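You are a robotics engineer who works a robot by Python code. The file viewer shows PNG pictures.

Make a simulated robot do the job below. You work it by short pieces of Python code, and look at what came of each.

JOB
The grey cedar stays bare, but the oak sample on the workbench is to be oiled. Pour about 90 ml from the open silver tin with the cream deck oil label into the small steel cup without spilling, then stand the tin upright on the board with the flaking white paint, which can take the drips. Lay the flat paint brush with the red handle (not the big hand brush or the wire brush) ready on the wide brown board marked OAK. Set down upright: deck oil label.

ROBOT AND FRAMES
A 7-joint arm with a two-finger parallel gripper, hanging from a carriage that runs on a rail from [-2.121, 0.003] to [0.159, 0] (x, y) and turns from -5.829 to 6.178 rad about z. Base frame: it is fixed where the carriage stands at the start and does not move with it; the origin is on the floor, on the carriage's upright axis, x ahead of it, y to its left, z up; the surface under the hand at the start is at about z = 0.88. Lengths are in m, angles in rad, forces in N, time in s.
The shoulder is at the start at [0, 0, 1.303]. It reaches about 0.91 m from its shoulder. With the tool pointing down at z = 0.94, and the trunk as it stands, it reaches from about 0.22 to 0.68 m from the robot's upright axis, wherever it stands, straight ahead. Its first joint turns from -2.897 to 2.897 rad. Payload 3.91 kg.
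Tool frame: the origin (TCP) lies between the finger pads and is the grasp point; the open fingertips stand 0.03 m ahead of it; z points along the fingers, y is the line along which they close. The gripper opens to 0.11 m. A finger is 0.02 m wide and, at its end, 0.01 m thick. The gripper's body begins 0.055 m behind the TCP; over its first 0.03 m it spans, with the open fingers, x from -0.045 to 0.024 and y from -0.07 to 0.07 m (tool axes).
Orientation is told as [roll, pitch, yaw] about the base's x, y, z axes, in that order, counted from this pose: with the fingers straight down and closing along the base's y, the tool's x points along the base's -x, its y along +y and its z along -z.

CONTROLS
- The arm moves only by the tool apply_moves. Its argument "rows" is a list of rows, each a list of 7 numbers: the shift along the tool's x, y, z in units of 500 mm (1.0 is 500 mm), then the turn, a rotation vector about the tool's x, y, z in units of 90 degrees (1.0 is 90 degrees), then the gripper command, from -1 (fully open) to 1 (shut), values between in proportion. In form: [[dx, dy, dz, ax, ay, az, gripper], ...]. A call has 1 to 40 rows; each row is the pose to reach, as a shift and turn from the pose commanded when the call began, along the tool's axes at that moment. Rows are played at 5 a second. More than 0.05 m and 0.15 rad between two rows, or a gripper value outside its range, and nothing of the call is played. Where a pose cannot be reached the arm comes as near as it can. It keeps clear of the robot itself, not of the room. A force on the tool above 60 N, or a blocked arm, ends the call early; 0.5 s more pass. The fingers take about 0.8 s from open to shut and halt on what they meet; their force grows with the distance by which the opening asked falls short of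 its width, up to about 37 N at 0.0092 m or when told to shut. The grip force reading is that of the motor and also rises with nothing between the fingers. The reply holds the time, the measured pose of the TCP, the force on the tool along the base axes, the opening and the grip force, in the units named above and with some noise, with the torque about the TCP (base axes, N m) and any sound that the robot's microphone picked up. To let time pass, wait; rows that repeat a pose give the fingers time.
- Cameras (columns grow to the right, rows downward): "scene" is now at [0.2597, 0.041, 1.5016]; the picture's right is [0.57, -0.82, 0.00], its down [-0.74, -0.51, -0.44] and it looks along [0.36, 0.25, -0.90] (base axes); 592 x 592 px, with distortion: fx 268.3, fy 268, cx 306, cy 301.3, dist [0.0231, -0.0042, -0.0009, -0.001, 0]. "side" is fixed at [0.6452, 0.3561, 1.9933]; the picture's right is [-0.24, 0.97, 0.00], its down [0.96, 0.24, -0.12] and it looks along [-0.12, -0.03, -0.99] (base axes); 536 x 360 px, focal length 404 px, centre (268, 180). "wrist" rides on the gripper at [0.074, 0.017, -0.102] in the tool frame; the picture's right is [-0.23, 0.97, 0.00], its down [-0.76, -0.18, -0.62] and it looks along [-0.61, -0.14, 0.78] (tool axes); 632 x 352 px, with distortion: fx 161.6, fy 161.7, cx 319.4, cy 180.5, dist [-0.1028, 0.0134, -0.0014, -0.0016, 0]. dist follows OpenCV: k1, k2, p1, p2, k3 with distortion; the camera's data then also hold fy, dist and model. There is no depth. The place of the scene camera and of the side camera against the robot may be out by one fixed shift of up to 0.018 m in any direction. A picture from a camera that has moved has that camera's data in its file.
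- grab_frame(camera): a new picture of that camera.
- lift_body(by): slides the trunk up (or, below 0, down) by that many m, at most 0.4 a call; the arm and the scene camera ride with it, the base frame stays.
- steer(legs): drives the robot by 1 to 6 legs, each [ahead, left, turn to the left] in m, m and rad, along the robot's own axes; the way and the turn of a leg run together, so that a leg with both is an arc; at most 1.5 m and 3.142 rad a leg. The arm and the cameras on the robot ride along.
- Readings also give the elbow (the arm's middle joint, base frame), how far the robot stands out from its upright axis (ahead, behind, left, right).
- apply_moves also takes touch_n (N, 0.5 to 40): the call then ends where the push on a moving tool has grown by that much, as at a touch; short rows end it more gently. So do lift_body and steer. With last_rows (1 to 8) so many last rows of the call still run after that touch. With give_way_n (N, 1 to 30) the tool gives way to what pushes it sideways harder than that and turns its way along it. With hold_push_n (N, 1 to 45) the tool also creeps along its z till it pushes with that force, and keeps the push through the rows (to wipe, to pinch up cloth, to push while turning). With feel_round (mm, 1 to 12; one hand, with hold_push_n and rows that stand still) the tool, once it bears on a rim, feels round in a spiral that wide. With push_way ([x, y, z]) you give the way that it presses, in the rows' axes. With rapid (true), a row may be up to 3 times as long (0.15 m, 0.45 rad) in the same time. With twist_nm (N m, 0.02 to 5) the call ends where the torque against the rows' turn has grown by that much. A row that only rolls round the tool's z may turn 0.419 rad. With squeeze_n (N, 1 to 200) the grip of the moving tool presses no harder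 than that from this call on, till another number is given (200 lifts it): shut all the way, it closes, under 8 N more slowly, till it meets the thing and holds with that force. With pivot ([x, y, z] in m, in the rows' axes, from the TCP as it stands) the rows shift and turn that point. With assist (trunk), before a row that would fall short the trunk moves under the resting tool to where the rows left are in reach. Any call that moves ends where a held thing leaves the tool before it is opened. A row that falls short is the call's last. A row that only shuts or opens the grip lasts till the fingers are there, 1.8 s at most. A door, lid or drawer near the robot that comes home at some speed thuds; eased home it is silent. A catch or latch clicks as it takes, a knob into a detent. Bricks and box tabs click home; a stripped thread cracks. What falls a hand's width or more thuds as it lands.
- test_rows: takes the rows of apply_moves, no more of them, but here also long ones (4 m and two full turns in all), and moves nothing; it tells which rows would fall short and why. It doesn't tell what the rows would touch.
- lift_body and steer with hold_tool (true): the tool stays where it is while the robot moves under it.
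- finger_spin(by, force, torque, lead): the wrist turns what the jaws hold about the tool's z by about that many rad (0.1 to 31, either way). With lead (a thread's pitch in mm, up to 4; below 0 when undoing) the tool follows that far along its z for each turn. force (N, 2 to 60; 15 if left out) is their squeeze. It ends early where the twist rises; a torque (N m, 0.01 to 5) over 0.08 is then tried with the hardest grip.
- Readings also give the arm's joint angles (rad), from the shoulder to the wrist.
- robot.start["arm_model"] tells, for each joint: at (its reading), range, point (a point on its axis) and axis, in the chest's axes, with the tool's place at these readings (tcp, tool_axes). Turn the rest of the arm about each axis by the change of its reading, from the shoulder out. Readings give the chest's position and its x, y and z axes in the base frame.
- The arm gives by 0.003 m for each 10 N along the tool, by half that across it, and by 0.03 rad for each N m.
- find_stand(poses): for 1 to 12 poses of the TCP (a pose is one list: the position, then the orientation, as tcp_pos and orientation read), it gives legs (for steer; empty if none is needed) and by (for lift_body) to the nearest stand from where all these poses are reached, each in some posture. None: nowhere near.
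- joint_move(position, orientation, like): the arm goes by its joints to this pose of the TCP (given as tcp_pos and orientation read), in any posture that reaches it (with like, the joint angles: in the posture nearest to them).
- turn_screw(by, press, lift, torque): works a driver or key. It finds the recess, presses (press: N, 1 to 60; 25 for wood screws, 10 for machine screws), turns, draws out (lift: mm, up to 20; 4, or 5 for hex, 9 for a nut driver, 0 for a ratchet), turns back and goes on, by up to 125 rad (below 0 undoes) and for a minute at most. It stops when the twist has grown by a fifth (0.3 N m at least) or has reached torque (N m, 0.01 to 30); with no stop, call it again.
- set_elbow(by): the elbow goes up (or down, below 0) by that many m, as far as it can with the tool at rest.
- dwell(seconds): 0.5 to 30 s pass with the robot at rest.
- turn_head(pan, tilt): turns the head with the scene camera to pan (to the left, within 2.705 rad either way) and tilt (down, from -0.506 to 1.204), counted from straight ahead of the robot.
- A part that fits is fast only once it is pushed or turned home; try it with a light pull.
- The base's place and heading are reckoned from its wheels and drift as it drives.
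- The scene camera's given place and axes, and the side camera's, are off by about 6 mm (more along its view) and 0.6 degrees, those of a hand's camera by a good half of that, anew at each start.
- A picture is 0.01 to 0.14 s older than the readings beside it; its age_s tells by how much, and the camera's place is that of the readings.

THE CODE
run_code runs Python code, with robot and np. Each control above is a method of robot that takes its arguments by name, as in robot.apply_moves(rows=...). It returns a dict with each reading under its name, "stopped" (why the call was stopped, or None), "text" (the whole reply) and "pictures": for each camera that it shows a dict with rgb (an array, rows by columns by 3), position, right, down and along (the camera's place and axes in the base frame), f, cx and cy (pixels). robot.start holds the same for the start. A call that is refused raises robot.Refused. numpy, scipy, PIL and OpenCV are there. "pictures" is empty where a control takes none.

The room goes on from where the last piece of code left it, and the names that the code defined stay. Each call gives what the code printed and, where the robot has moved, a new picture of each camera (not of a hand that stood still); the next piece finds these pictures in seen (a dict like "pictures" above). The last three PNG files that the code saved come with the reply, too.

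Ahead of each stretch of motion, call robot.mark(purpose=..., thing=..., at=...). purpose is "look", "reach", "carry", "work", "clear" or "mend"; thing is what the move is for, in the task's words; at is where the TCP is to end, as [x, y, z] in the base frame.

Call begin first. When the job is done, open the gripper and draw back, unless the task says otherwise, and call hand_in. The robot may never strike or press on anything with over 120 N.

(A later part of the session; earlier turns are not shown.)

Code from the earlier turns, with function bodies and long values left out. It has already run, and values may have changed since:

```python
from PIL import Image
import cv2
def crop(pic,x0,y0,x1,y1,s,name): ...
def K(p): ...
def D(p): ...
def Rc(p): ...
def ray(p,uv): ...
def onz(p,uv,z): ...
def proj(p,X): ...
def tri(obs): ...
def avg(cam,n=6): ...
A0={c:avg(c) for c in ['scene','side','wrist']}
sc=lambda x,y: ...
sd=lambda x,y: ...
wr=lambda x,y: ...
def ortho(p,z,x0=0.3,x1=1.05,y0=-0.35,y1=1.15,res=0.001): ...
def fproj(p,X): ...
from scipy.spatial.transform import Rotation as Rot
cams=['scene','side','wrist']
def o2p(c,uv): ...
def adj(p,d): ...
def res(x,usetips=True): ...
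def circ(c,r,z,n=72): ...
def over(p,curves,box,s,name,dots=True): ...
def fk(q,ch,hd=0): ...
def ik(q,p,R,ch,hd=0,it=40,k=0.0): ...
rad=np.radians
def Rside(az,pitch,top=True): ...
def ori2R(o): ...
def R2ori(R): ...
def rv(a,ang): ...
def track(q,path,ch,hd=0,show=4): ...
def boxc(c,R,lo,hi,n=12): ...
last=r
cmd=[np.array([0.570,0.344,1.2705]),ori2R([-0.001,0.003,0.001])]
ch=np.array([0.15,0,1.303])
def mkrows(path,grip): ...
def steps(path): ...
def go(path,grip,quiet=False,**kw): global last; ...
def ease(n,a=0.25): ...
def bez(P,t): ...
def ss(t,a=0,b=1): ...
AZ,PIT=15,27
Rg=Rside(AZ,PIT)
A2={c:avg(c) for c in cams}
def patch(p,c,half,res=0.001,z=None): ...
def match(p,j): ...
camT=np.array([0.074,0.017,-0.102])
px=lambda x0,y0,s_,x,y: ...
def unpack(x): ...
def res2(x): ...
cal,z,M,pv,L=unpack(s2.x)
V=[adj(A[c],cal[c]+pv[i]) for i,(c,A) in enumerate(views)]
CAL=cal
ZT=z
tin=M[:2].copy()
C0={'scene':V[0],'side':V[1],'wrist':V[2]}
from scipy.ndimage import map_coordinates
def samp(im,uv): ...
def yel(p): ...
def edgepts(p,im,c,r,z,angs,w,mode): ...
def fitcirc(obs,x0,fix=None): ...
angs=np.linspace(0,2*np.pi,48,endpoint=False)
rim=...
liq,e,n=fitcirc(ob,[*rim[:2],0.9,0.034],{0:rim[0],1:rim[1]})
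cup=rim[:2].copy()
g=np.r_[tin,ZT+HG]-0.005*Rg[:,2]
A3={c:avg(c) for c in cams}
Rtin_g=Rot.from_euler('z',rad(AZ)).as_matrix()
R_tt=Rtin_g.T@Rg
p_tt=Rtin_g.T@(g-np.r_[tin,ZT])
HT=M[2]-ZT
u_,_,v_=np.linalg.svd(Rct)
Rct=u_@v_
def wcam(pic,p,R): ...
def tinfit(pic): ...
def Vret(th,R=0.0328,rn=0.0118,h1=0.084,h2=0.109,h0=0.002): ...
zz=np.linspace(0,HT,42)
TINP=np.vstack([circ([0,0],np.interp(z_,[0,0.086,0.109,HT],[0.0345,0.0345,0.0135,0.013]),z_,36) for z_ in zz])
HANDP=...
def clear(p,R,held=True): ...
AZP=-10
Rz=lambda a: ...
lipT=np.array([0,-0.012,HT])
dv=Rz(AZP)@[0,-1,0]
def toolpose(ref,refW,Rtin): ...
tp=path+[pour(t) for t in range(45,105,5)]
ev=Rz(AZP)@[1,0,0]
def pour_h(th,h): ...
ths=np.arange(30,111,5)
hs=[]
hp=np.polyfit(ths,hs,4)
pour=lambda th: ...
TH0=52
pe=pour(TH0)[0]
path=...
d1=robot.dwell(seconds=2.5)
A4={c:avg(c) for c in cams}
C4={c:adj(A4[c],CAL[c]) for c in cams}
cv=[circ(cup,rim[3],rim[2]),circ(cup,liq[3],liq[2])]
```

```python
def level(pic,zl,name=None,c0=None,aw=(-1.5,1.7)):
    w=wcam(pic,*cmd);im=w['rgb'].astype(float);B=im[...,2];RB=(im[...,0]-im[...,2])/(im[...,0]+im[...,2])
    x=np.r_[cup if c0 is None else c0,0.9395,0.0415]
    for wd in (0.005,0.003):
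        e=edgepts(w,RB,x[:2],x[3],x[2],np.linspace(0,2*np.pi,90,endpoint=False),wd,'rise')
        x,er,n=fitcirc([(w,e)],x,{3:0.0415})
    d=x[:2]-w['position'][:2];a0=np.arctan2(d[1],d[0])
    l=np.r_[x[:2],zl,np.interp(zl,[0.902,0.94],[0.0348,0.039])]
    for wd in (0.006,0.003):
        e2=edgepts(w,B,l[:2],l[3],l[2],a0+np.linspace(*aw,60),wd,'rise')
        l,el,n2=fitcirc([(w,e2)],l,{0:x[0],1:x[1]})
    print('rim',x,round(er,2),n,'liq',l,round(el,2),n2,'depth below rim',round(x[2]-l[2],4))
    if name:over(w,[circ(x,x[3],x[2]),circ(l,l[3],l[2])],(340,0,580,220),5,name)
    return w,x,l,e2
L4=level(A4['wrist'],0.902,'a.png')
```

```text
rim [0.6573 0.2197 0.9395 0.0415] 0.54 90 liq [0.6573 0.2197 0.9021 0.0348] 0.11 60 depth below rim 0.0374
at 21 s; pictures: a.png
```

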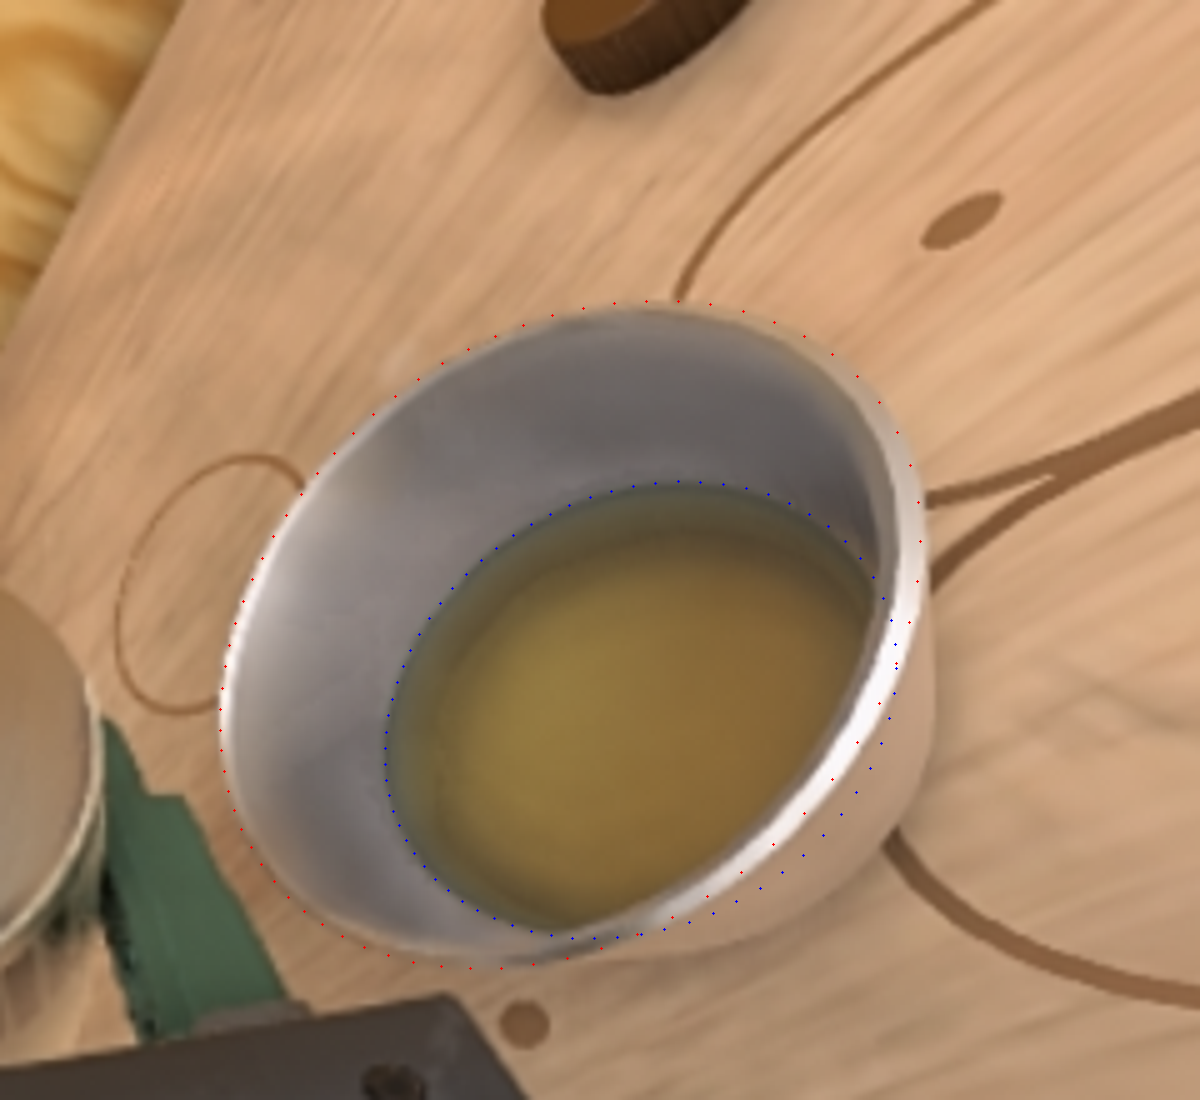

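```python
seq=[53.5,56.5,59.5,62.5,65,67.2,69,70.4,71.5,72.5,73.3,74.1,74.8,75.4,76]
robot.mark(purpose='work',thing='pour deck oil into the small steel cup',at=list(map(float,pour(83)[0])))
r=go([pour(t) for t in seq],1,quiet=True);print(r['time'],r['contact_force'],list(r['pictures']))
pa=robot.grab_frame(camera='wrist')['pictures']['wrist']
d2=robot.dwell(seconds=1.5);print(d2['text'])
pb=robot.grab_frame(camera='wrist')['pictures']['wrist']
crop(pa,240,0,600,230,3,'a.png');crop(pb,240,0,600,230,3,'b.png')
```

```text
stopped None err [ 0.0003  0.0002 -0.0005] [-0.0035  0.002  -0.0025]
24.4 [-0.4, 0.1, -2.6] []
time: 26.6
tcp_pos: [0.6639, 0.2997, 0.9865]
orientation: [-1.455, 0.22, 1.879]
contact_force: [0.1, -0.6, -2.9]
mean force: [0.05, 0.12, -2.6]
torque: [-0.01, 0.01, -0.03]
gripper_width: 0.065
grip_force: 25.8
joint angles: [-1.45, 1.433, 2.292, 1.789, 0.796, -0.902, 2.157]
elbow: [0.224, 0.3424, 1.2317]
trunk travel left (down, up): [-0.225, 0.355]
robot x, y, heading: [0.151, 0.0035, 0.002]
stands out: [0.547, 0.094, 0.409, 0.094]
chest position: [0.1507, -0.0004, 1.3031]
chest axes: [[1.0, -0.0008, -0.0001], [0.0008, 1.0, -0.0001], [0.0001, 0.0001, 1.0]]
head pan, tilt: [0.6, 1.117]
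at 27 s; pictures: scene, wrist, side, a.png, b.png
```

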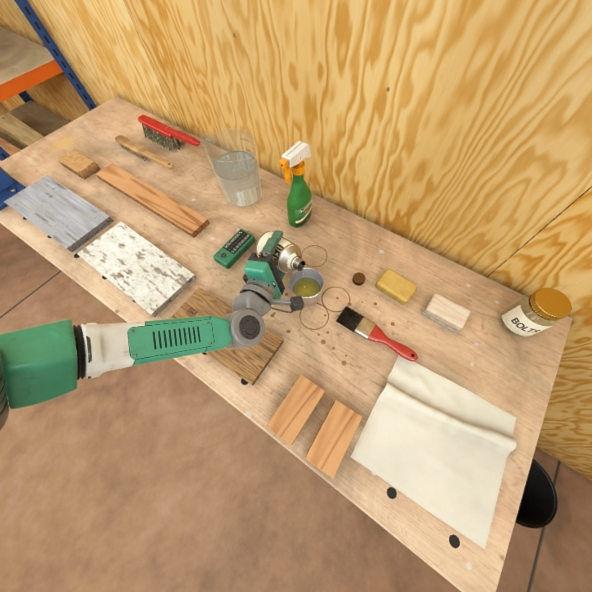

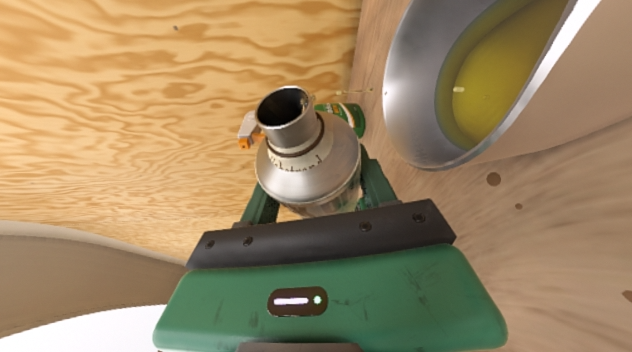

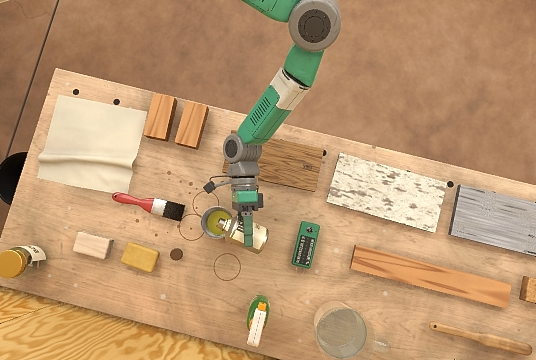

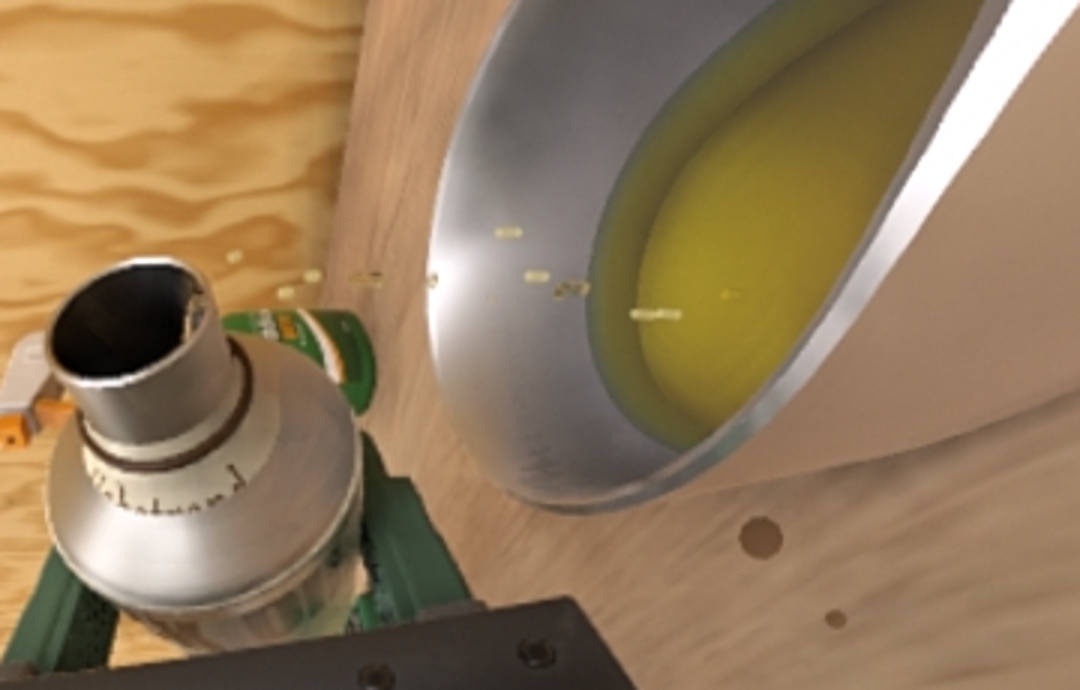

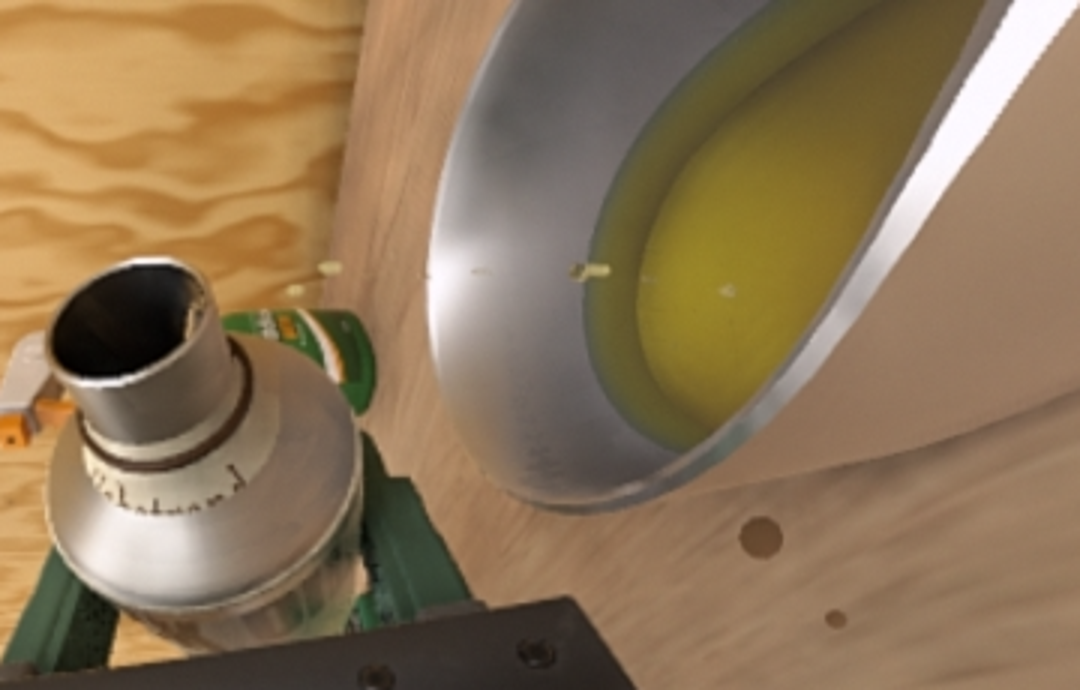

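```python
cw=L4[1][:2].copy()
rz=lambda z:0.0348+(z-0.9021)*(0.0388-0.0348)/0.0374
def vol(z,z0=0.9021): a,b=rz(z0),rz(z);return np.pi*(z-z0)*(a*a+a*b+b*b)/3*1e6
def qlevel(pic,pose=None,zlo=0.898,zhi=0.931):
    w=wcam(pic,*(pose or cmd));im=cv2.GaussianBlur(w['rgb'].astype(np.float32),(0,0),0.8);Y=(im[...,1]-im[...,2])/(im[...,1]+im[...,2]+1);B=np.log(im[...,2]+10)
    RB=(im[...,0]-im[...,2])/(im[...,0]+im[...,2]+1)
    d=cw-w['position'][:2];a0=np.arctan2(d[1],d[0]);aa=a0+np.linspace(0.0,1.0,21)
    def scan(img,zs,rs):
        P=np.stack([cw[0]+np.outer(np.cos(aa),rs),cw[1]+np.outer(np.sin(aa),rs),np.tile(zs,(len(aa),1))],-1)
        uv=fproj(w,P.reshape(-1,3));return map_coordinates(img,[uv[:,1],uv[:,0]],order=1,mode='nearest').reshape(len(aa),-1)
    zs=np.arange(zlo,zhi,0.0001);v=scan(B-2*Y,zs,rz(zs));zl=zs[5:-5][(v[:,10:]-v[:,:-10]).argmax(1)]
    z2=np.arange(0.934,0.946,0.0001);v=scan(RB,z2,np.full(len(z2),0.0405));zr=z2[5:-5][(v[:,10:]-v[:,:-10]).argmax(1)]
    return round(np.median(zl),4),round(np.std(zl),4),round(np.median(zr),4),round(vol(np.median(zl)),1)
print(qlevel(A4['wrist'],pour(52)),qlevel(pa),qlevel(pb),qlevel(seen['wrist']),sep='\n')
```

```text
(np.float64(0.9019), np.float64(0.0004), np.float64(0.9413), np.float64(-0.8))
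(np.float64(0.9034), np.float64(0.0024), np.float64(0.9413), np.float64(5.0))
(np.float64(0.9042), np.float64(0.0016), np.float64(0.9412), np.float64(8.0))
(np.float64(0.9042), np.float64(0.0002), np.float64(0.9413), np.float64(8.0))
at 27 s; pictures: none, as the robot has not moved
```

```python
H=[]
def snap(th):
    p=robot.grab_frame(camera='wrist')['pictures']['wrist'];l=qlevel(p);H.append((last['time'],th,l,p));print(last['time'],th,l);return l[3]+0.8
r=go([pour(t) for t in np.linspace(76,83,12)[1:]],1,quiet=True);v=snap(83)
crop(H[-1][3],240,0,600,230,3,'a.png')
```

```text
stopped None err [ 0.0017 -0.0005  0.0001] [-0.0002  0.     -0.0025]
32.9 83 (np.float64(0.9095), np.float64(0.0003), np.float64(0.9402), np.float64(28.8))
at 34 s; pictures: scene, wrist, side, a.png
```

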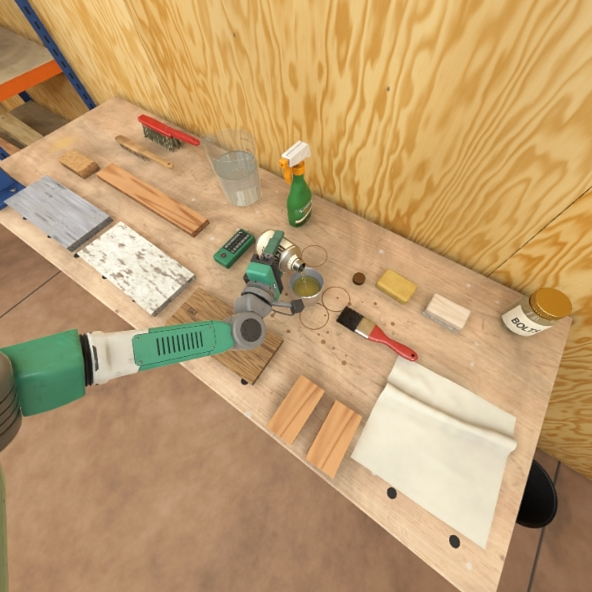

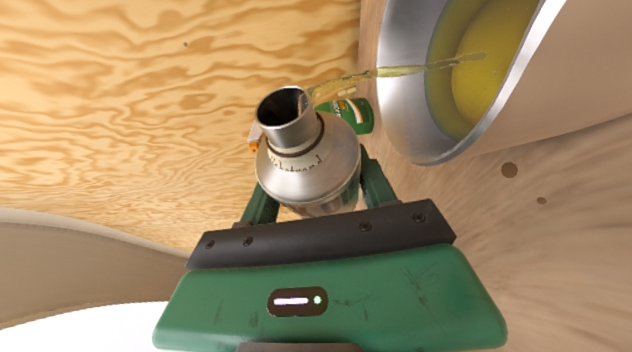

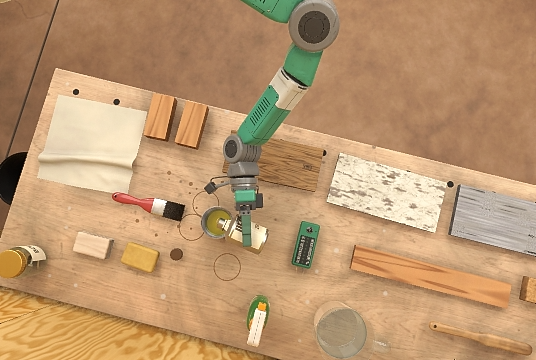

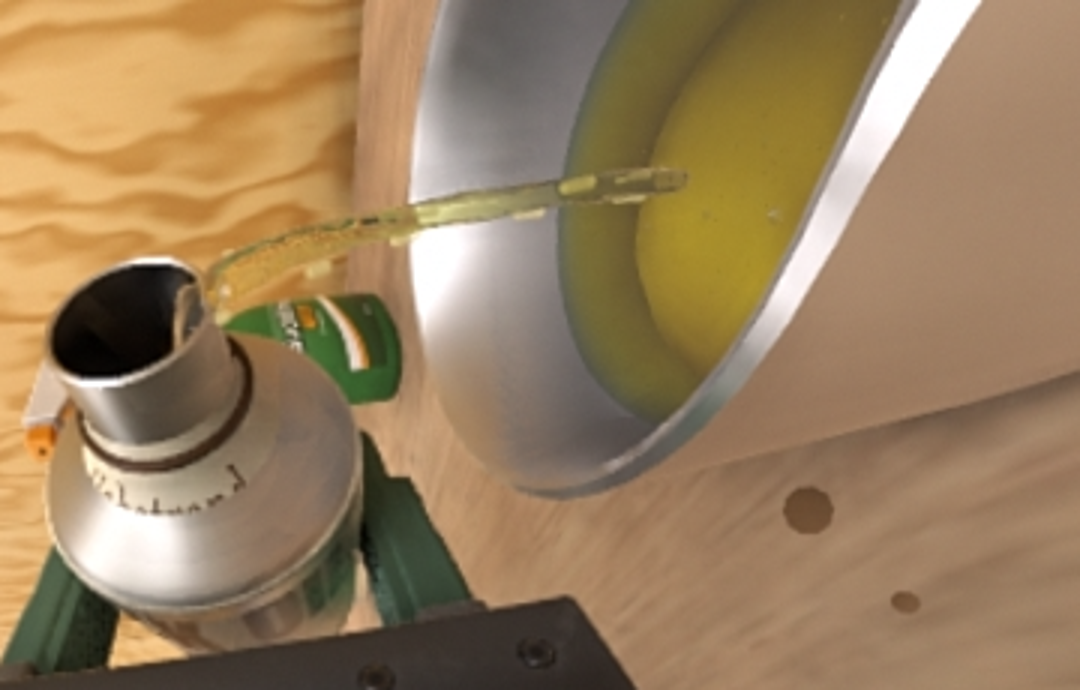

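```python
th=83.;T=[];hold=0
def meas():
    v=snap(th);zr=H[-1][2][2];return v+0.5*np.clip(0.9413-zr,-0.0015,0.0015)*4100
v=meas();rate=8.
for it in range(14):
    if v>80: break
    t2=min(th+(1.2 if v<62 else 0.6),88.5)
    go([pour(t) for t in np.linspace(th,t2,4)[1:]],1,quiet=True);th=t2
    v=meas();T.append((last['time'],v))
    if len(T)>1: rate=float(np.clip((T[-1][1]-T[-2][1])/(T[-1][0]-T[-2][0]),3,14))
    if (90-v)/rate-0.75<1.2: break
hold=int(np.clip(round(((90-v)/rate-0.75)/0.2),0,6));print('v',v,'rate',rate,'hold',hold)
seq=[th+0.1*(i+1) for i in range(hold)];th+=0.1*hold
seq+=list(th+(52-th)*np.array([0.1,0.22,0.35,0.48,0.61,0.73,0.84,0.92,0.98,1]))
r=go([pour(t) for t in seq],1,quiet=True)
d3=robot.dwell(seconds=2.5);print(d3['text'])
A5={c:avg(c) for c in cams};C5={c:adj(A5[c],CAL[c]) for c in cams}
print(qlevel(A5['wrist']));L5=level(A5['wrist'],qlevel(A5['wrist'])[0],'a.png')
crop(H[-1][3],240,0,600,230,3,'b.png')
over(C5['scene'],[circ(cup,rim[3],rim[2]),circ(cup,L5[2][3],L5[2][2])],(240,220,360,340),8,'c.png')
```

```text
32.9 83.0 (np.float64(0.9143), np.float64(0.0002), np.float64(0.9404), np.float64(48.2))
stopped None err [ 0.0013 -0.0006 -0.0003] [-0.0048 -0.0007 -0.0036]
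37.6 84.2 (np.float64(0.9158), np.float64(0.0001), np.float64(0.9408), np.float64(54.3))
stopped None err [-0.0003  0.0004  0.0002] [ 0.0017 -0.0002 -0.0038]
39.0 85.4 (np.float64(0.9165), np.float64(0.0011), np.float64(0.9403), np.float64(57.2))
stopped None err [-0.0008  0.0003 -0.0003] [ 0.0034 -0.0012 -0.0041]
40.6 86.60000000000001 (np.float64(0.9194), np.float64(0.0051), np.float64(0.941), np.float64(69.4))
stopped None err [-0.0004  0.0004 -0.0001] [-0.0045 -0.0039 -0.0039]
42.4 87.2 (np.float64(0.9208), np.float64(0.002), np.float64(0.9404), np.float64(75.3))
stopped None err [ 0.0025  0.0002 -0.0009] [-0.0003 -0.0018 -0.0027]
44.0 87.8 (np.float64(0.923), np.float64(0.0004), np.float64(0.9416), np.float64(84.7))
v 84.88500000000006 rate 4.337500000000022 hold 2
stopped None err [0.0008 0.0001 0.    ] [0.0049 0.0002 0.0009]
time: 50.1
tcp_pos: [0.6635, 0.294, 0.9883]
orientation: [-1.232, 0.576, 1.97]
contact_force: [0.8, 0.2, -3.4]
mean force: [0.13, 0.15, -1.71]
torque: [-0.01, 0.01, -0.04]
gripper_width: 0.0649
grip_force: 25.7
joint angles: [-1.536, 1.428, 2.178, 1.845, 0.583, -0.649, 2.03]
elbow: [0.1942, 0.3462, 1.2302]
trunk travel left (down, up): [-0.225, 0.355]
robot x, y, heading: [0.151, 0.0035, 0.002]
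stands out: [0.549, 0.094, 0.417, 0.094]
chest position: [0.1494, 0.0006, 1.3012]
chest axes: [[1.0, -0.0008, -0.0001], [0.0008, 1.0, -0.0001], [0.0001, 0.0001, 1.0]]
head pan, tilt: [0.6, 1.117]
(np.float64(0.9223), np.float64(0.0004), np.float64(0.941), np.float64(81.7))
rim [0.6579 0.2185 0.9395 0.0415] 0.54 90 liq [0.6579 0.2185 0.9232 0.0369] 0.08 60 depth below rim 0.0163
at 50 s; pictures: scene, wrist, side, a.png, b.png, c.png
```

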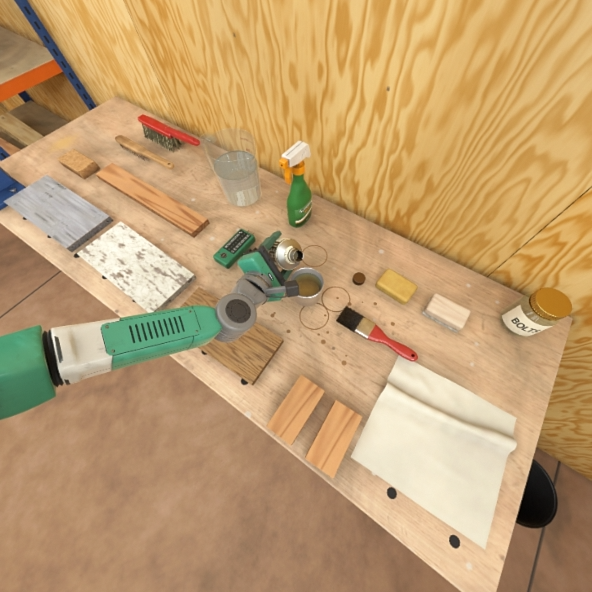

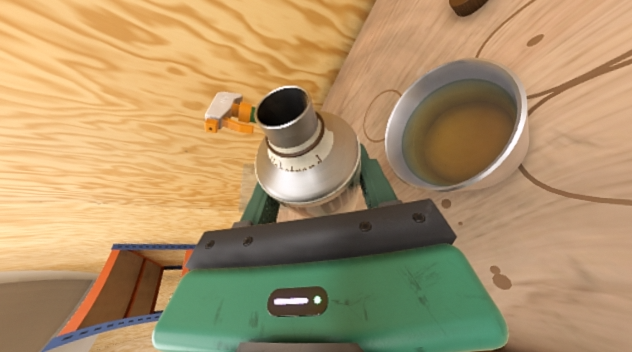

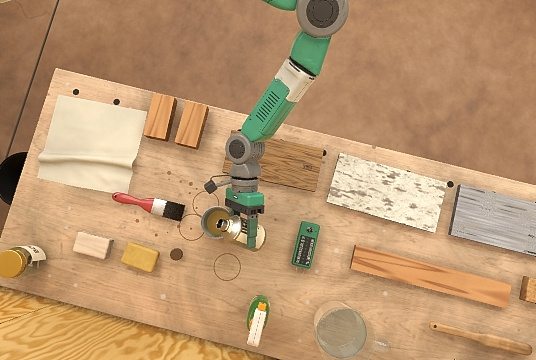

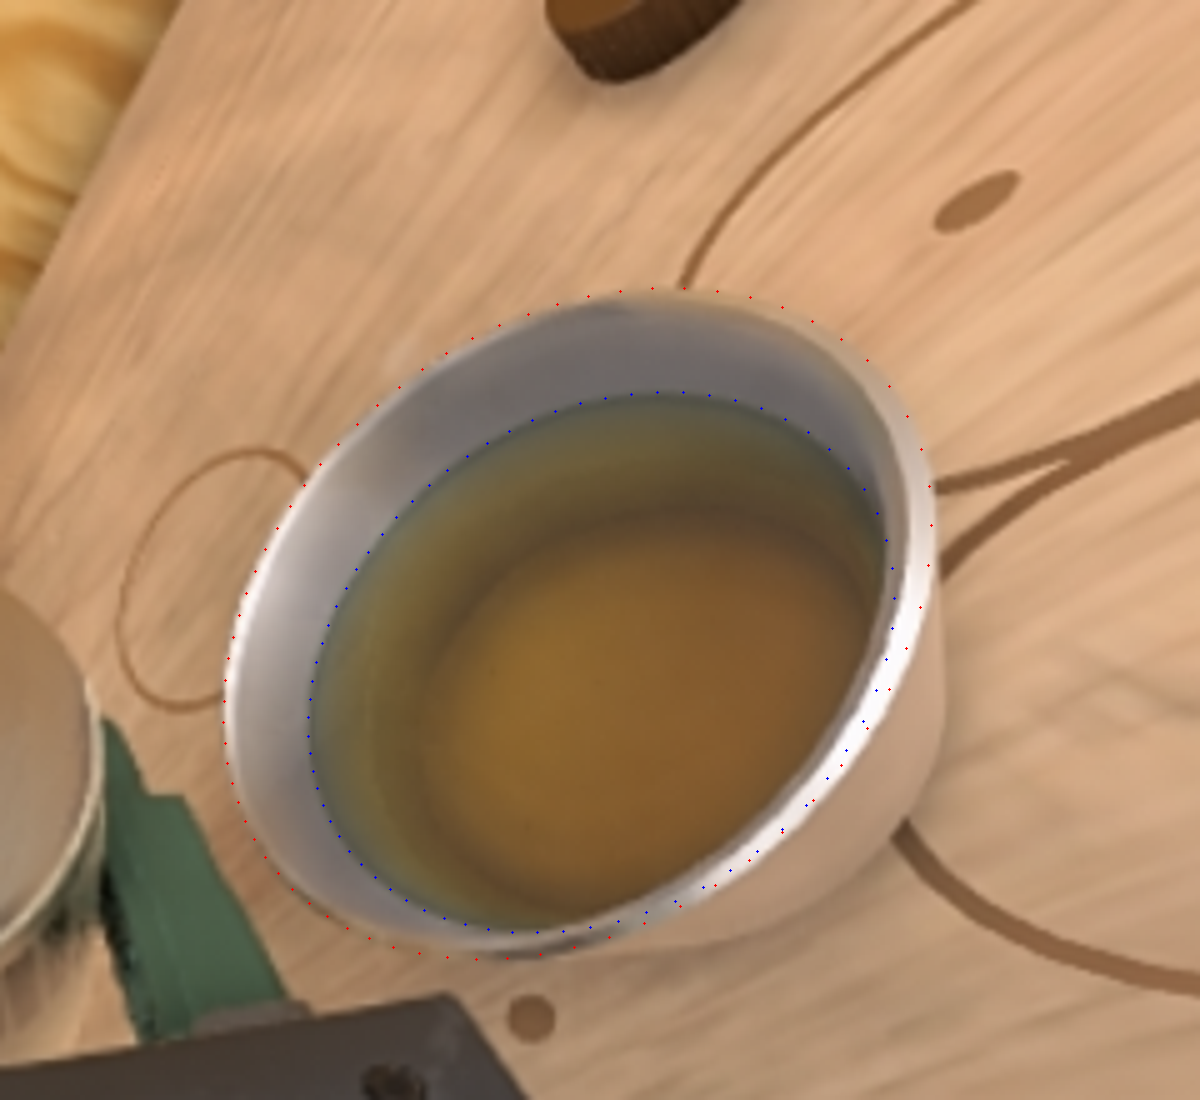

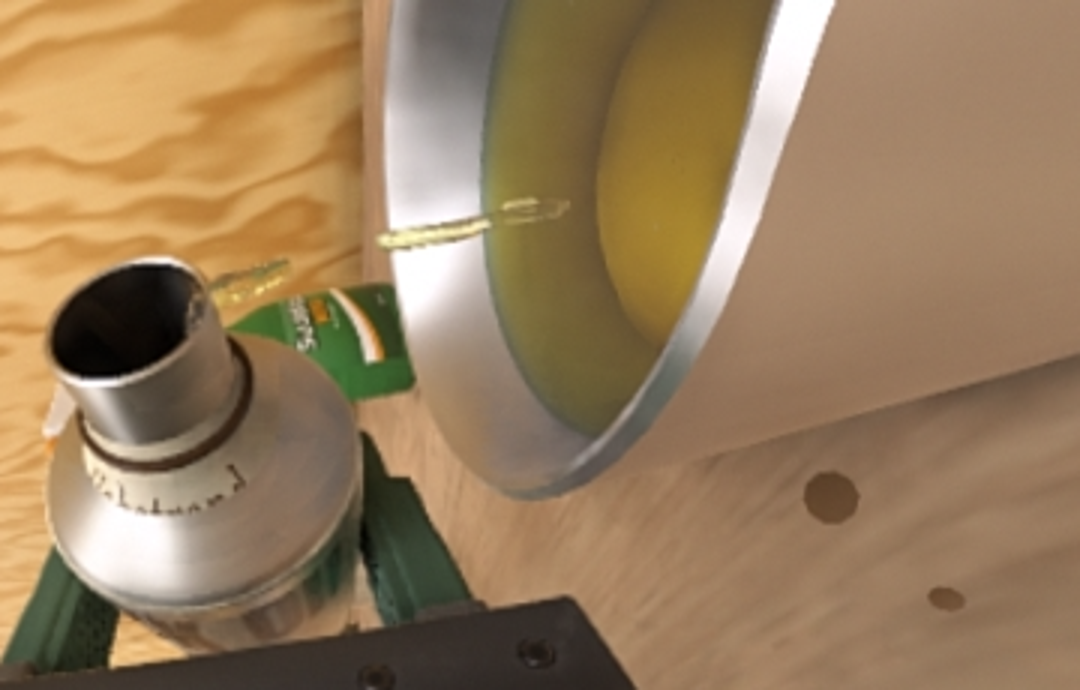

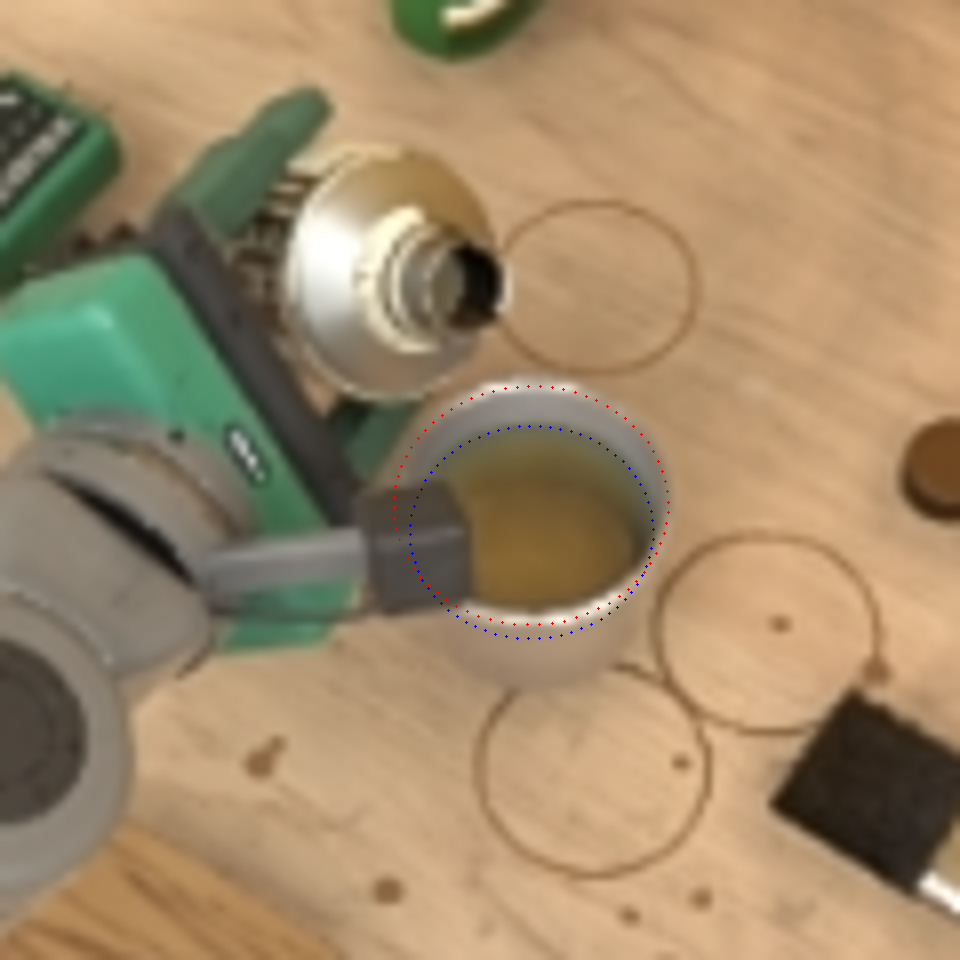

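```python
BF={'w_fl':[(332,477),(352,509),(358,493)],'w_fr':[(643,488),(658,520),(668,506)],'w_nr':[(638,635),(653,663),(662,652)],'w_nl':[(328,623),(347,652),(353,638)],
'o_fl':[(680,508),(696,538),(705,527)],'o_fr':[(950,499),(960,531),(972,518)],'o_nr':[(953,627),(963,653),(975,644)],'o_nl':[(685,633),(699,661),(708,652)],
'hole':[(1224,359),(1226,393),None],'fer_hf':[(1115,341),(1121,373),None],'fer_hn':[(1116,380),(1121,414),None],'fer_bf':[(1080,337),(1087,371),None],'br_f':[(1029,337),(1033,370),None],
'block':[(1033,537),(1050,577),(1070,560)]}
BX={}
for k,f in BF.items():
    BX[k],e=tri([(C0[c],o2p(c,u)) for c,u in zip(cams,f) if u]);print(k,BX[k],e)
def ortho2(p,z,x0,x1,y0,y1,res,grid=0.02):
    im=ortho(p,z,x0,x1,y0,y1,res).copy()
    for x in np.arange(np.ceil(x0/grid)*grid,x1,grid):
        for y in np.arange(np.ceil(y0/grid)*grid,y1,grid):
            cv2.circle(im,(int(round((y1-y)/res)),int(round((x1-x)/res))),2,(0,0,255),-1)
        cv2.putText(im,'%.2f'%x,(0,int((x1-x)/res)),0,0.45,(0,0,0))
    for y in np.arange(np.ceil(y0/grid)*grid,y1,grid):cv2.putText(im,'%.2f'%y,(int((y1-y)/res)-15,12),0,0.45,(0,0,0))
    return im
Image.fromarray(np.vstack([ortho2(V[i],ZT+0.01,0.61,0.71,-0.11,0.15,0.00025) for i in (1,3,4)])).save('a.png')
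```

```text
w_fl [0.5447 0.7857 0.898 ] [array([0.2, 0. ]), array([ 0. , -0.1]), array([ 0.1, -0.1])]
w_fr [0.5343 0.4856 0.8967] [array([ 0.1, -0.1]), array([-0.,  0.]), array([ 0. , -0.1])]
w_nr [0.3933 0.4906 0.8963] [array([0.3, 0. ]), array([ 0.1, -0.2]), array([0.1, 0. ])]
w_nl [0.4044 0.7903 0.8977] [array([0.4, 0.1]), array([ 0. , -0.1]), array([ 0.4, -0.1])]
o_fl [0.5155 0.4495 0.8956] [array([0.4, 0.1]), array([ 0.5, -0.3]), array([-0.1,  0.2])]
o_fr [0.5243 0.1901 0.8952] [array([ 0.1, -0.2]), array([0.3, 0.3]), array([-0.4, -0.2])]
o_nr [0.4028 0.1867 0.8931] [array([ 0.6, -0.2]), array([ 0.3, -0.2]), array([-0. , -0.2])]
o_nl [0.3948 0.4459 0.8951] [array([0.1, 0.2]), array([ 0.3, -0.3]), array([0. , 0.5])]
hole [ 0.6594 -0.0732  0.8913] [array([ 0., -0.]), array([0., 0.])]
fer_hf [0.6787 0.0307 0.8898] [array([0.5, 0. ]), array([ 0.4, -0. ])]
fer_hn [0.6386 0.0306 0.8928] [array([ 0.1, -0. ]), array([0., 0.])]
fer_bf [0.6806 0.0647 0.8924] [array([ 0.4, -0. ]), array([ 0.3, -0. ])]
br_f [0.6824 0.1156 0.8889] [array([-0.2,  0. ]), array([-0.3,  0.1])]
block [0.4804 0.1063 0.9135] [array([0.6, 0.2]), array([ 0.6, -0.2]), array([0.1, 0.2])]
at 50 s; pictures: a.png
```

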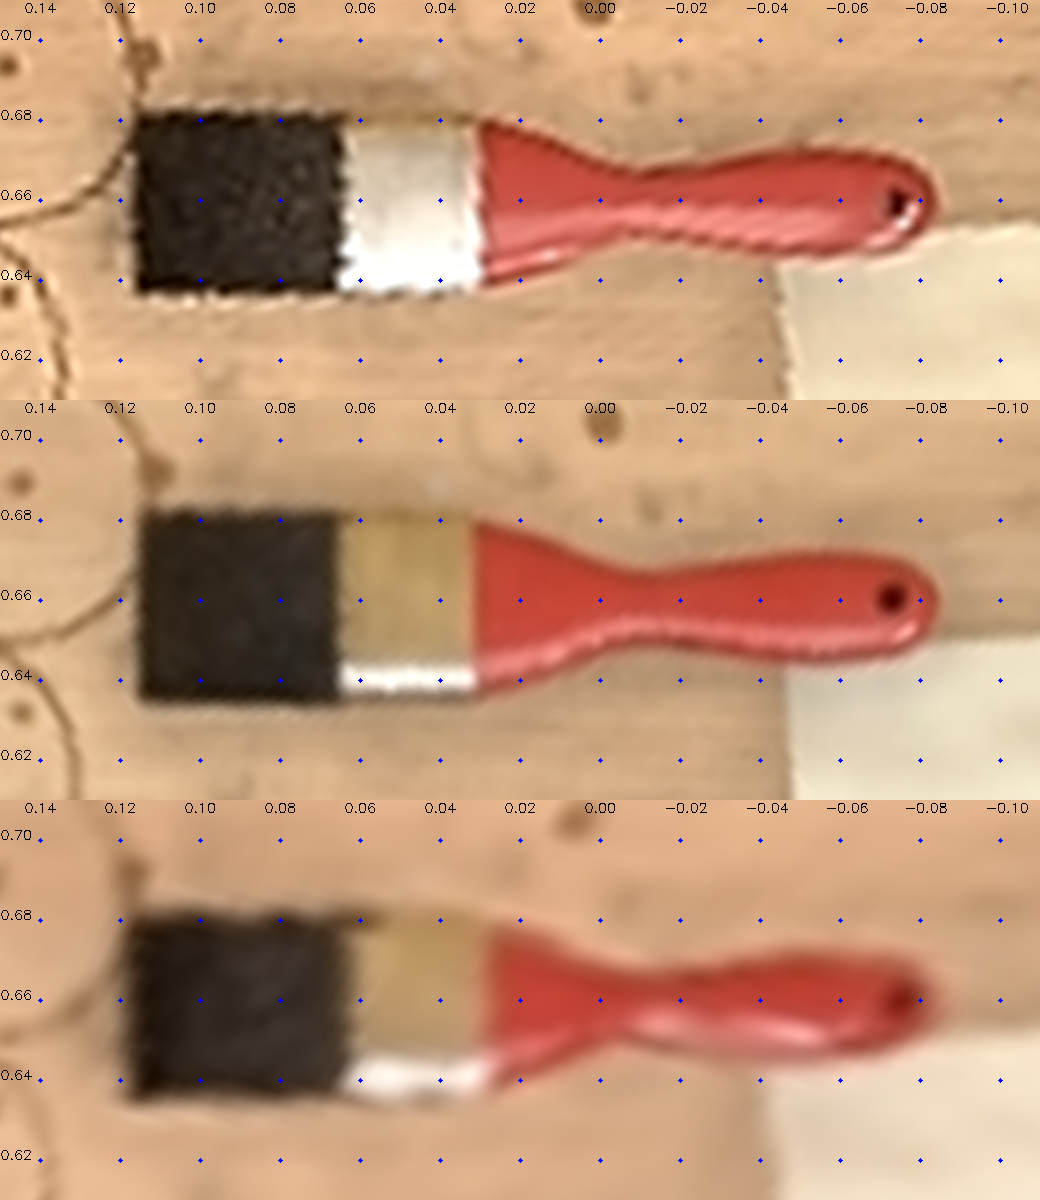

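```python
ZW=0.897;AZW=35
tw=np.array([0.468,0.615,ZW])
pw,Rw_=toolpose(np.zeros(3),tw,Rz(AZW))
p0=cmd[0].copy();pe=pw+[0,0,0.010]
path=[(bez([p0,p0+[-0.02,0.09,0.04],pe+[0,0,0.07],pe],t),Rz(AZP+(AZW-AZP)*ss(t,0,0.95))@rv([1,0,0],52*(1-np.clip(t/0.7,0,1))**1.6)@R_tt) for t in ease(24,0.3)]
print(steps(path));print(np.array([clear(*a) for a in path])[1::2])
print(robot.test_rows(rows=mkrows(path,1))['text']);q=track(np.array(last['joint angles']),path,ch)
for azb in (90,-90):
    print(azb)
    pb_=np.array([0.659,0.042,0.93])
    pth=[(bez([pw,pw-0.15*Rw_[:,2],pb_+[0,0,0.2],pb_],t),Rside(AZW+(azb-AZW)*ss(t,0.15,0.9),PIT+(90-PIT)*ss(t,0.15,0.9))) for t in ease(24)]
    q2=track(q,pth,ch)
    po=np.array([0.46,0.345,0.93])
    track(q2,[(bez([pb_,pb_+[0,0,0.1],po+[0,0,0.1],po],t),pth[-1][1]) for t in ease(12)],ch)
```

```text
(np.float64(0.030293615175903114), 0.11112798042353562)
[[0.0275 0.0509 0.0147 0.0602]
 [0.0411 0.0548 0.0274 0.0673]
 [0.0679 0.0614 0.0525 0.0785]
 [0.1121 0.0698 0.0954 0.0921]
 [0.1641 0.0765 0.1484 0.1028]
 [0.2173 0.0797 0.2038 0.1086]
 [0.2676 0.0778 0.2571 0.1082]
 [0.313  0.0691 0.2937 0.0998]
 [0.3458 0.0548 0.319  0.0856]
 [0.3595 0.0412 0.3297 0.0719]
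 [0.3628 0.0317 0.3322 0.0624]
 [0.363  0.0283 0.3322 0.059 ]]
every row is in reach
  3 [-1.61  1.41  2.11  1.83  0.48 -0.5   2.04] 0.0 el [0.17 0.35 1.23] wr [0.47 0.28 1.06]
  7 [-1.72  1.48  2.06  1.78  0.25 -0.27  1.87] 0.0 el [0.13 0.35 1.25] wr [0.44 0.35 1.1 ]
  11 [-1.85  1.51  2.04  1.66  0.05 -0.15  1.7 ] 0.0 el [0.08 0.35 1.27] wr [0.38 0.43 1.11]
  15 [-1.92  1.47  2.03  1.53 -0.03 -0.14  1.62] 0.0 el [0.06 0.34 1.25] wr [0.34 0.48 1.09]
  19 [-1.94  1.39  2.01  1.41 -0.   -0.14  1.63] 0.0 el [0.06 0.34 1.22] wr [0.32 0.5  1.07]
  23 [-1.93  1.35  2.    1.37  0.02 -0.12  1.64] 0.0 el [0.06 0.33 1.21] wr [0.31 0.51 1.05]
90
  3 [-2.02  1.37  2.02  1.51  0.03 -0.17  1.65] 0.0 el [0.03 0.33 1.22] wr [0.3  0.48 1.06]
  7 [-2.07  1.52  2.06  2.01 -0.11 -0.62  1.62] 0.0 el [0.01 0.33 1.27] wr [0.32 0.36 1.12]
  11 [-1.63  1.58  1.86  2.21 -0.79 -1.42  1.38] 0.0 el [0.17 0.36 1.29] wr [0.46 0.2  1.21]
  15 [-1.17  1.43  1.65  1.91 -1.28 -1.64  0.97] 0.0 el [0.32 0.31 1.25] wr [0.6  0.11 1.23]
  19 [-0.95  1.29  1.65  1.68 -1.28 -1.53  0.83] 0.0 el [0.38 0.26 1.2 ] wr [0.65 0.05 1.17]
  23 [-0.92  1.24  1.69  1.62 -1.23 -1.47  0.84] 0.0 el [0.38 0.24 1.18] wr [0.66 0.04 1.14]
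  3 [-1.12  1.32  1.65  1.8  -1.31 -1.55  0.87] 0.0 el [0.33 0.29 1.21] wr [0.62 0.1  1.2 ]
  7 [-1.65  1.36  1.71  1.92 -1.33 -1.51  1.29] 0.0 el [0.16 0.35 1.22] wr [0.5  0.29 1.2 ]
  11 [-1.76  1.31  1.81  1.8  -1.26 -1.41  1.48] 0.0 el [0.12 0.34 1.2 ] wr [0.46 0.35 1.14]
-90
  3 [-2.02  1.37  2.02  1.51  0.03 -0.17  1.65] 0.0 el [0.03 0.33 1.22] wr [0.3  0.48 1.06]
  7 [-2.08  1.59  2.11  1.92 -0.07 -0.29  1.66] 0.0 el [0.   0.33 1.29] wr [0.3  0.4  1.12]
  11 [-1.5   2.16  2.43  2.01 -0.15  0.21  1.59] 0.0 el [0.2  0.31 1.48] wr [0.41 0.34 1.21]
  15 [-1.03  2.06  2.24  1.86  1.    0.75  0.88] 0.0 el [0.34 0.26 1.45] wr [0.59 0.17 1.23]
  19 [-0.79  1.78  2.14  1.68  1.39  0.99  0.79] 0.0 el [0.42 0.23 1.36] wr [0.65 0.05 1.17]
  23 [-0.78  1.64  2.11  1.62  1.52  1.03  0.77] 0.0 el [0.42 0.23 1.31] wr [0.66 0.04 1.14]
  3 [-0.99  1.76  2.03  1.8   1.47  1.08  0.83] 0.0 el [0.37 0.28 1.35] wr [0.62 0.1  1.2 ]
  7 [-1.5   1.82  2.08  1.92  1.48  1.01  1.25] 0.0 el [0.21 0.35 1.37] wr [0.5  0.29 1.2 ]
  11 [-1.62  1.67  2.12  1.8   1.6   1.02  1.4 ] 0.0 el [0.17 0.36 1.32] wr [0.46 0.34 1.14]
at 50 s; pictures: scene, wrist, side
```

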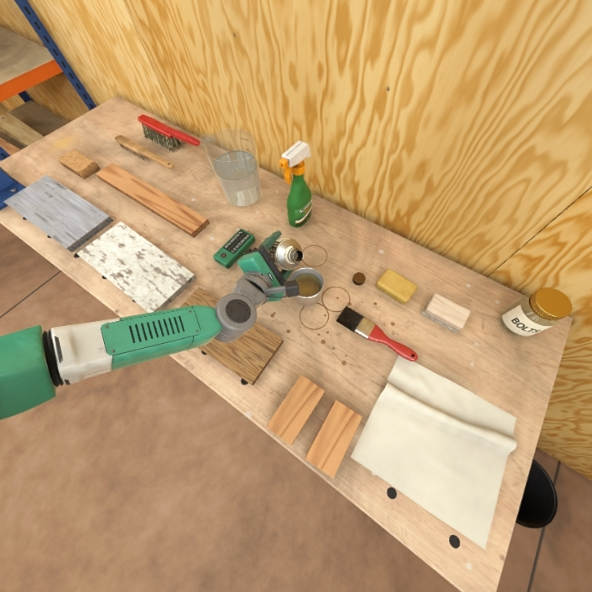

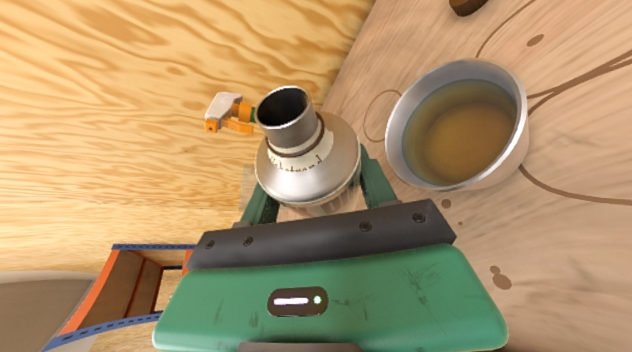

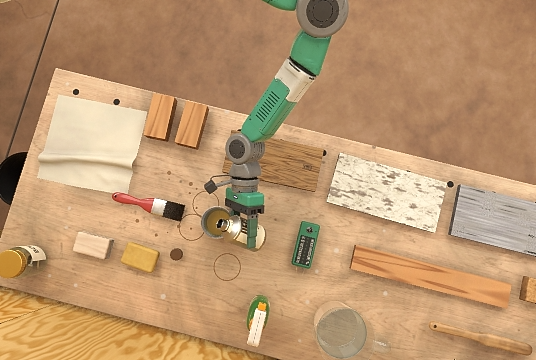

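```python
AZW=55
pw,Rw_=toolpose(np.zeros(3),tw,Rz(AZW));pe=pw+[0,0,0.007]
path=[(bez([p0,p0+[-0.02,0.09,0.04],pe+[0,0,0.07],pe],t),Rz(AZP+(AZW-AZP)*(1-(1-min(t/0.9,1))**1.5))@rv([1,0,0],52*(1-np.clip(t/0.7,0,1))**1.6)@R_tt) for t in ease(24,0.3)]
print(steps(path),np.array([clear(*a) for a in path]).min(0))
t_=robot.test_rows(rows=mkrows(path,1))['text'];print(t_)
assert 'every row' in t_ and steps(path)[1]<0.15
robot.mark(purpose='carry',thing='deck oil tin onto the board with the flaking white paint',at=list(map(float,pw)))
r=go(path,1)
if not r['stopped']:
    r=go([(pe-[0,0,0.002*i],Rw_) for i in range(1,7)],1,touch_n=3)
print(tinfit(avg('wrist',3)))
```

```text
(np.float64(0.03015933037848055), 0.13701585507216746) [0.0243 0.0253 0.0119 0.056 ]
every row is in reach
time: 55.1
tcp_pos: [0.4681, 0.612, 0.9564]
orientation: [0.005, 1.103, -2.175]
contact_force: [0.2, 0.2, -2.0]
torque: [-0.01, 0.03, 0.04]
gripper_width: 0.0649
grip_force: 26.0
joint angles: [-1.902, 1.286, 1.948, 1.478, 0.002, -0.59, 1.562]
elbow: [0.0749, 0.3309, 1.1892]
joints allow a turn about the tool's z of: [2.443, -6.283]
trunk travel left (down, up): [-0.225, 0.355]
robot x, y, heading: [0.151, 0.0035, 0.002]
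stands out: [0.369, 0.153, 0.662, 0.094]
chest position: [0.1494, 0.0005, 1.3011]
chest axes: [[1.0, -0.0008, -0.0001], [0.0008, 1.0, -0.0001], [0.0001, 0.0001, 1.0]]
head pan, tilt: [0.6, 1.117]
stopped None err [ 0.0027  0.0006 -0.0009] [ 0.0015 -0.0038  0.0022]
time: 56.6
tcp_pos: [0.4681, 0.6109, 0.9505]
orientation: [0.001, 1.101, -2.179]
contact_force: [0.2, 0.2, 0.3]
torque: [-0.02, 0.0, -0.01]
gripper_width: 0.0649
grip_force: 25.9
joint angles: [-1.901, 1.272, 1.95, 1.468, 0.017, -0.586, 1.559]
elbow: [0.0757, 0.3288, 1.1849]
joints allow a turn about the tool's z of: [2.443, -6.283]
trunk travel left (down, up): [-0.225, 0.355]
robot x, y, heading: [0.151, 0.0035, 0.002]
stands out: [0.37, 0.152, 0.661, 0.094]
chest position: [0.1495, 0.0006, 1.3011]
chest axes: [[1.0, -0.0008, 0.0], [0.0008, 1.0, 0.0], [0.0, 0.0, 1.0]]
head pan, tilt: [0.6, 1.117]
stopped in row 5: the force on the tool changed by as much as was asked; the commanded pose now lies on the row's line, as far along as the tool got
stopped stopped in row 5: the force on the tool changed by as much as was asked; the commanded pose now lies on the row's line, as far along as the tool got err [ 0.0027 -0.0005  0.0052] [ 0.0009 -0.0012  0.0018]
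((array([ 0.0003, -0.0004,  0.1232,  0.0119]), np.float64(0.07744773882250276), 48), (array([ 0.0018, -0.0001,  0.085 ,  0.035 ]), np.float64(0.3540752438361758), 28))
at 57 s; pictures: scene, wrist, side
```

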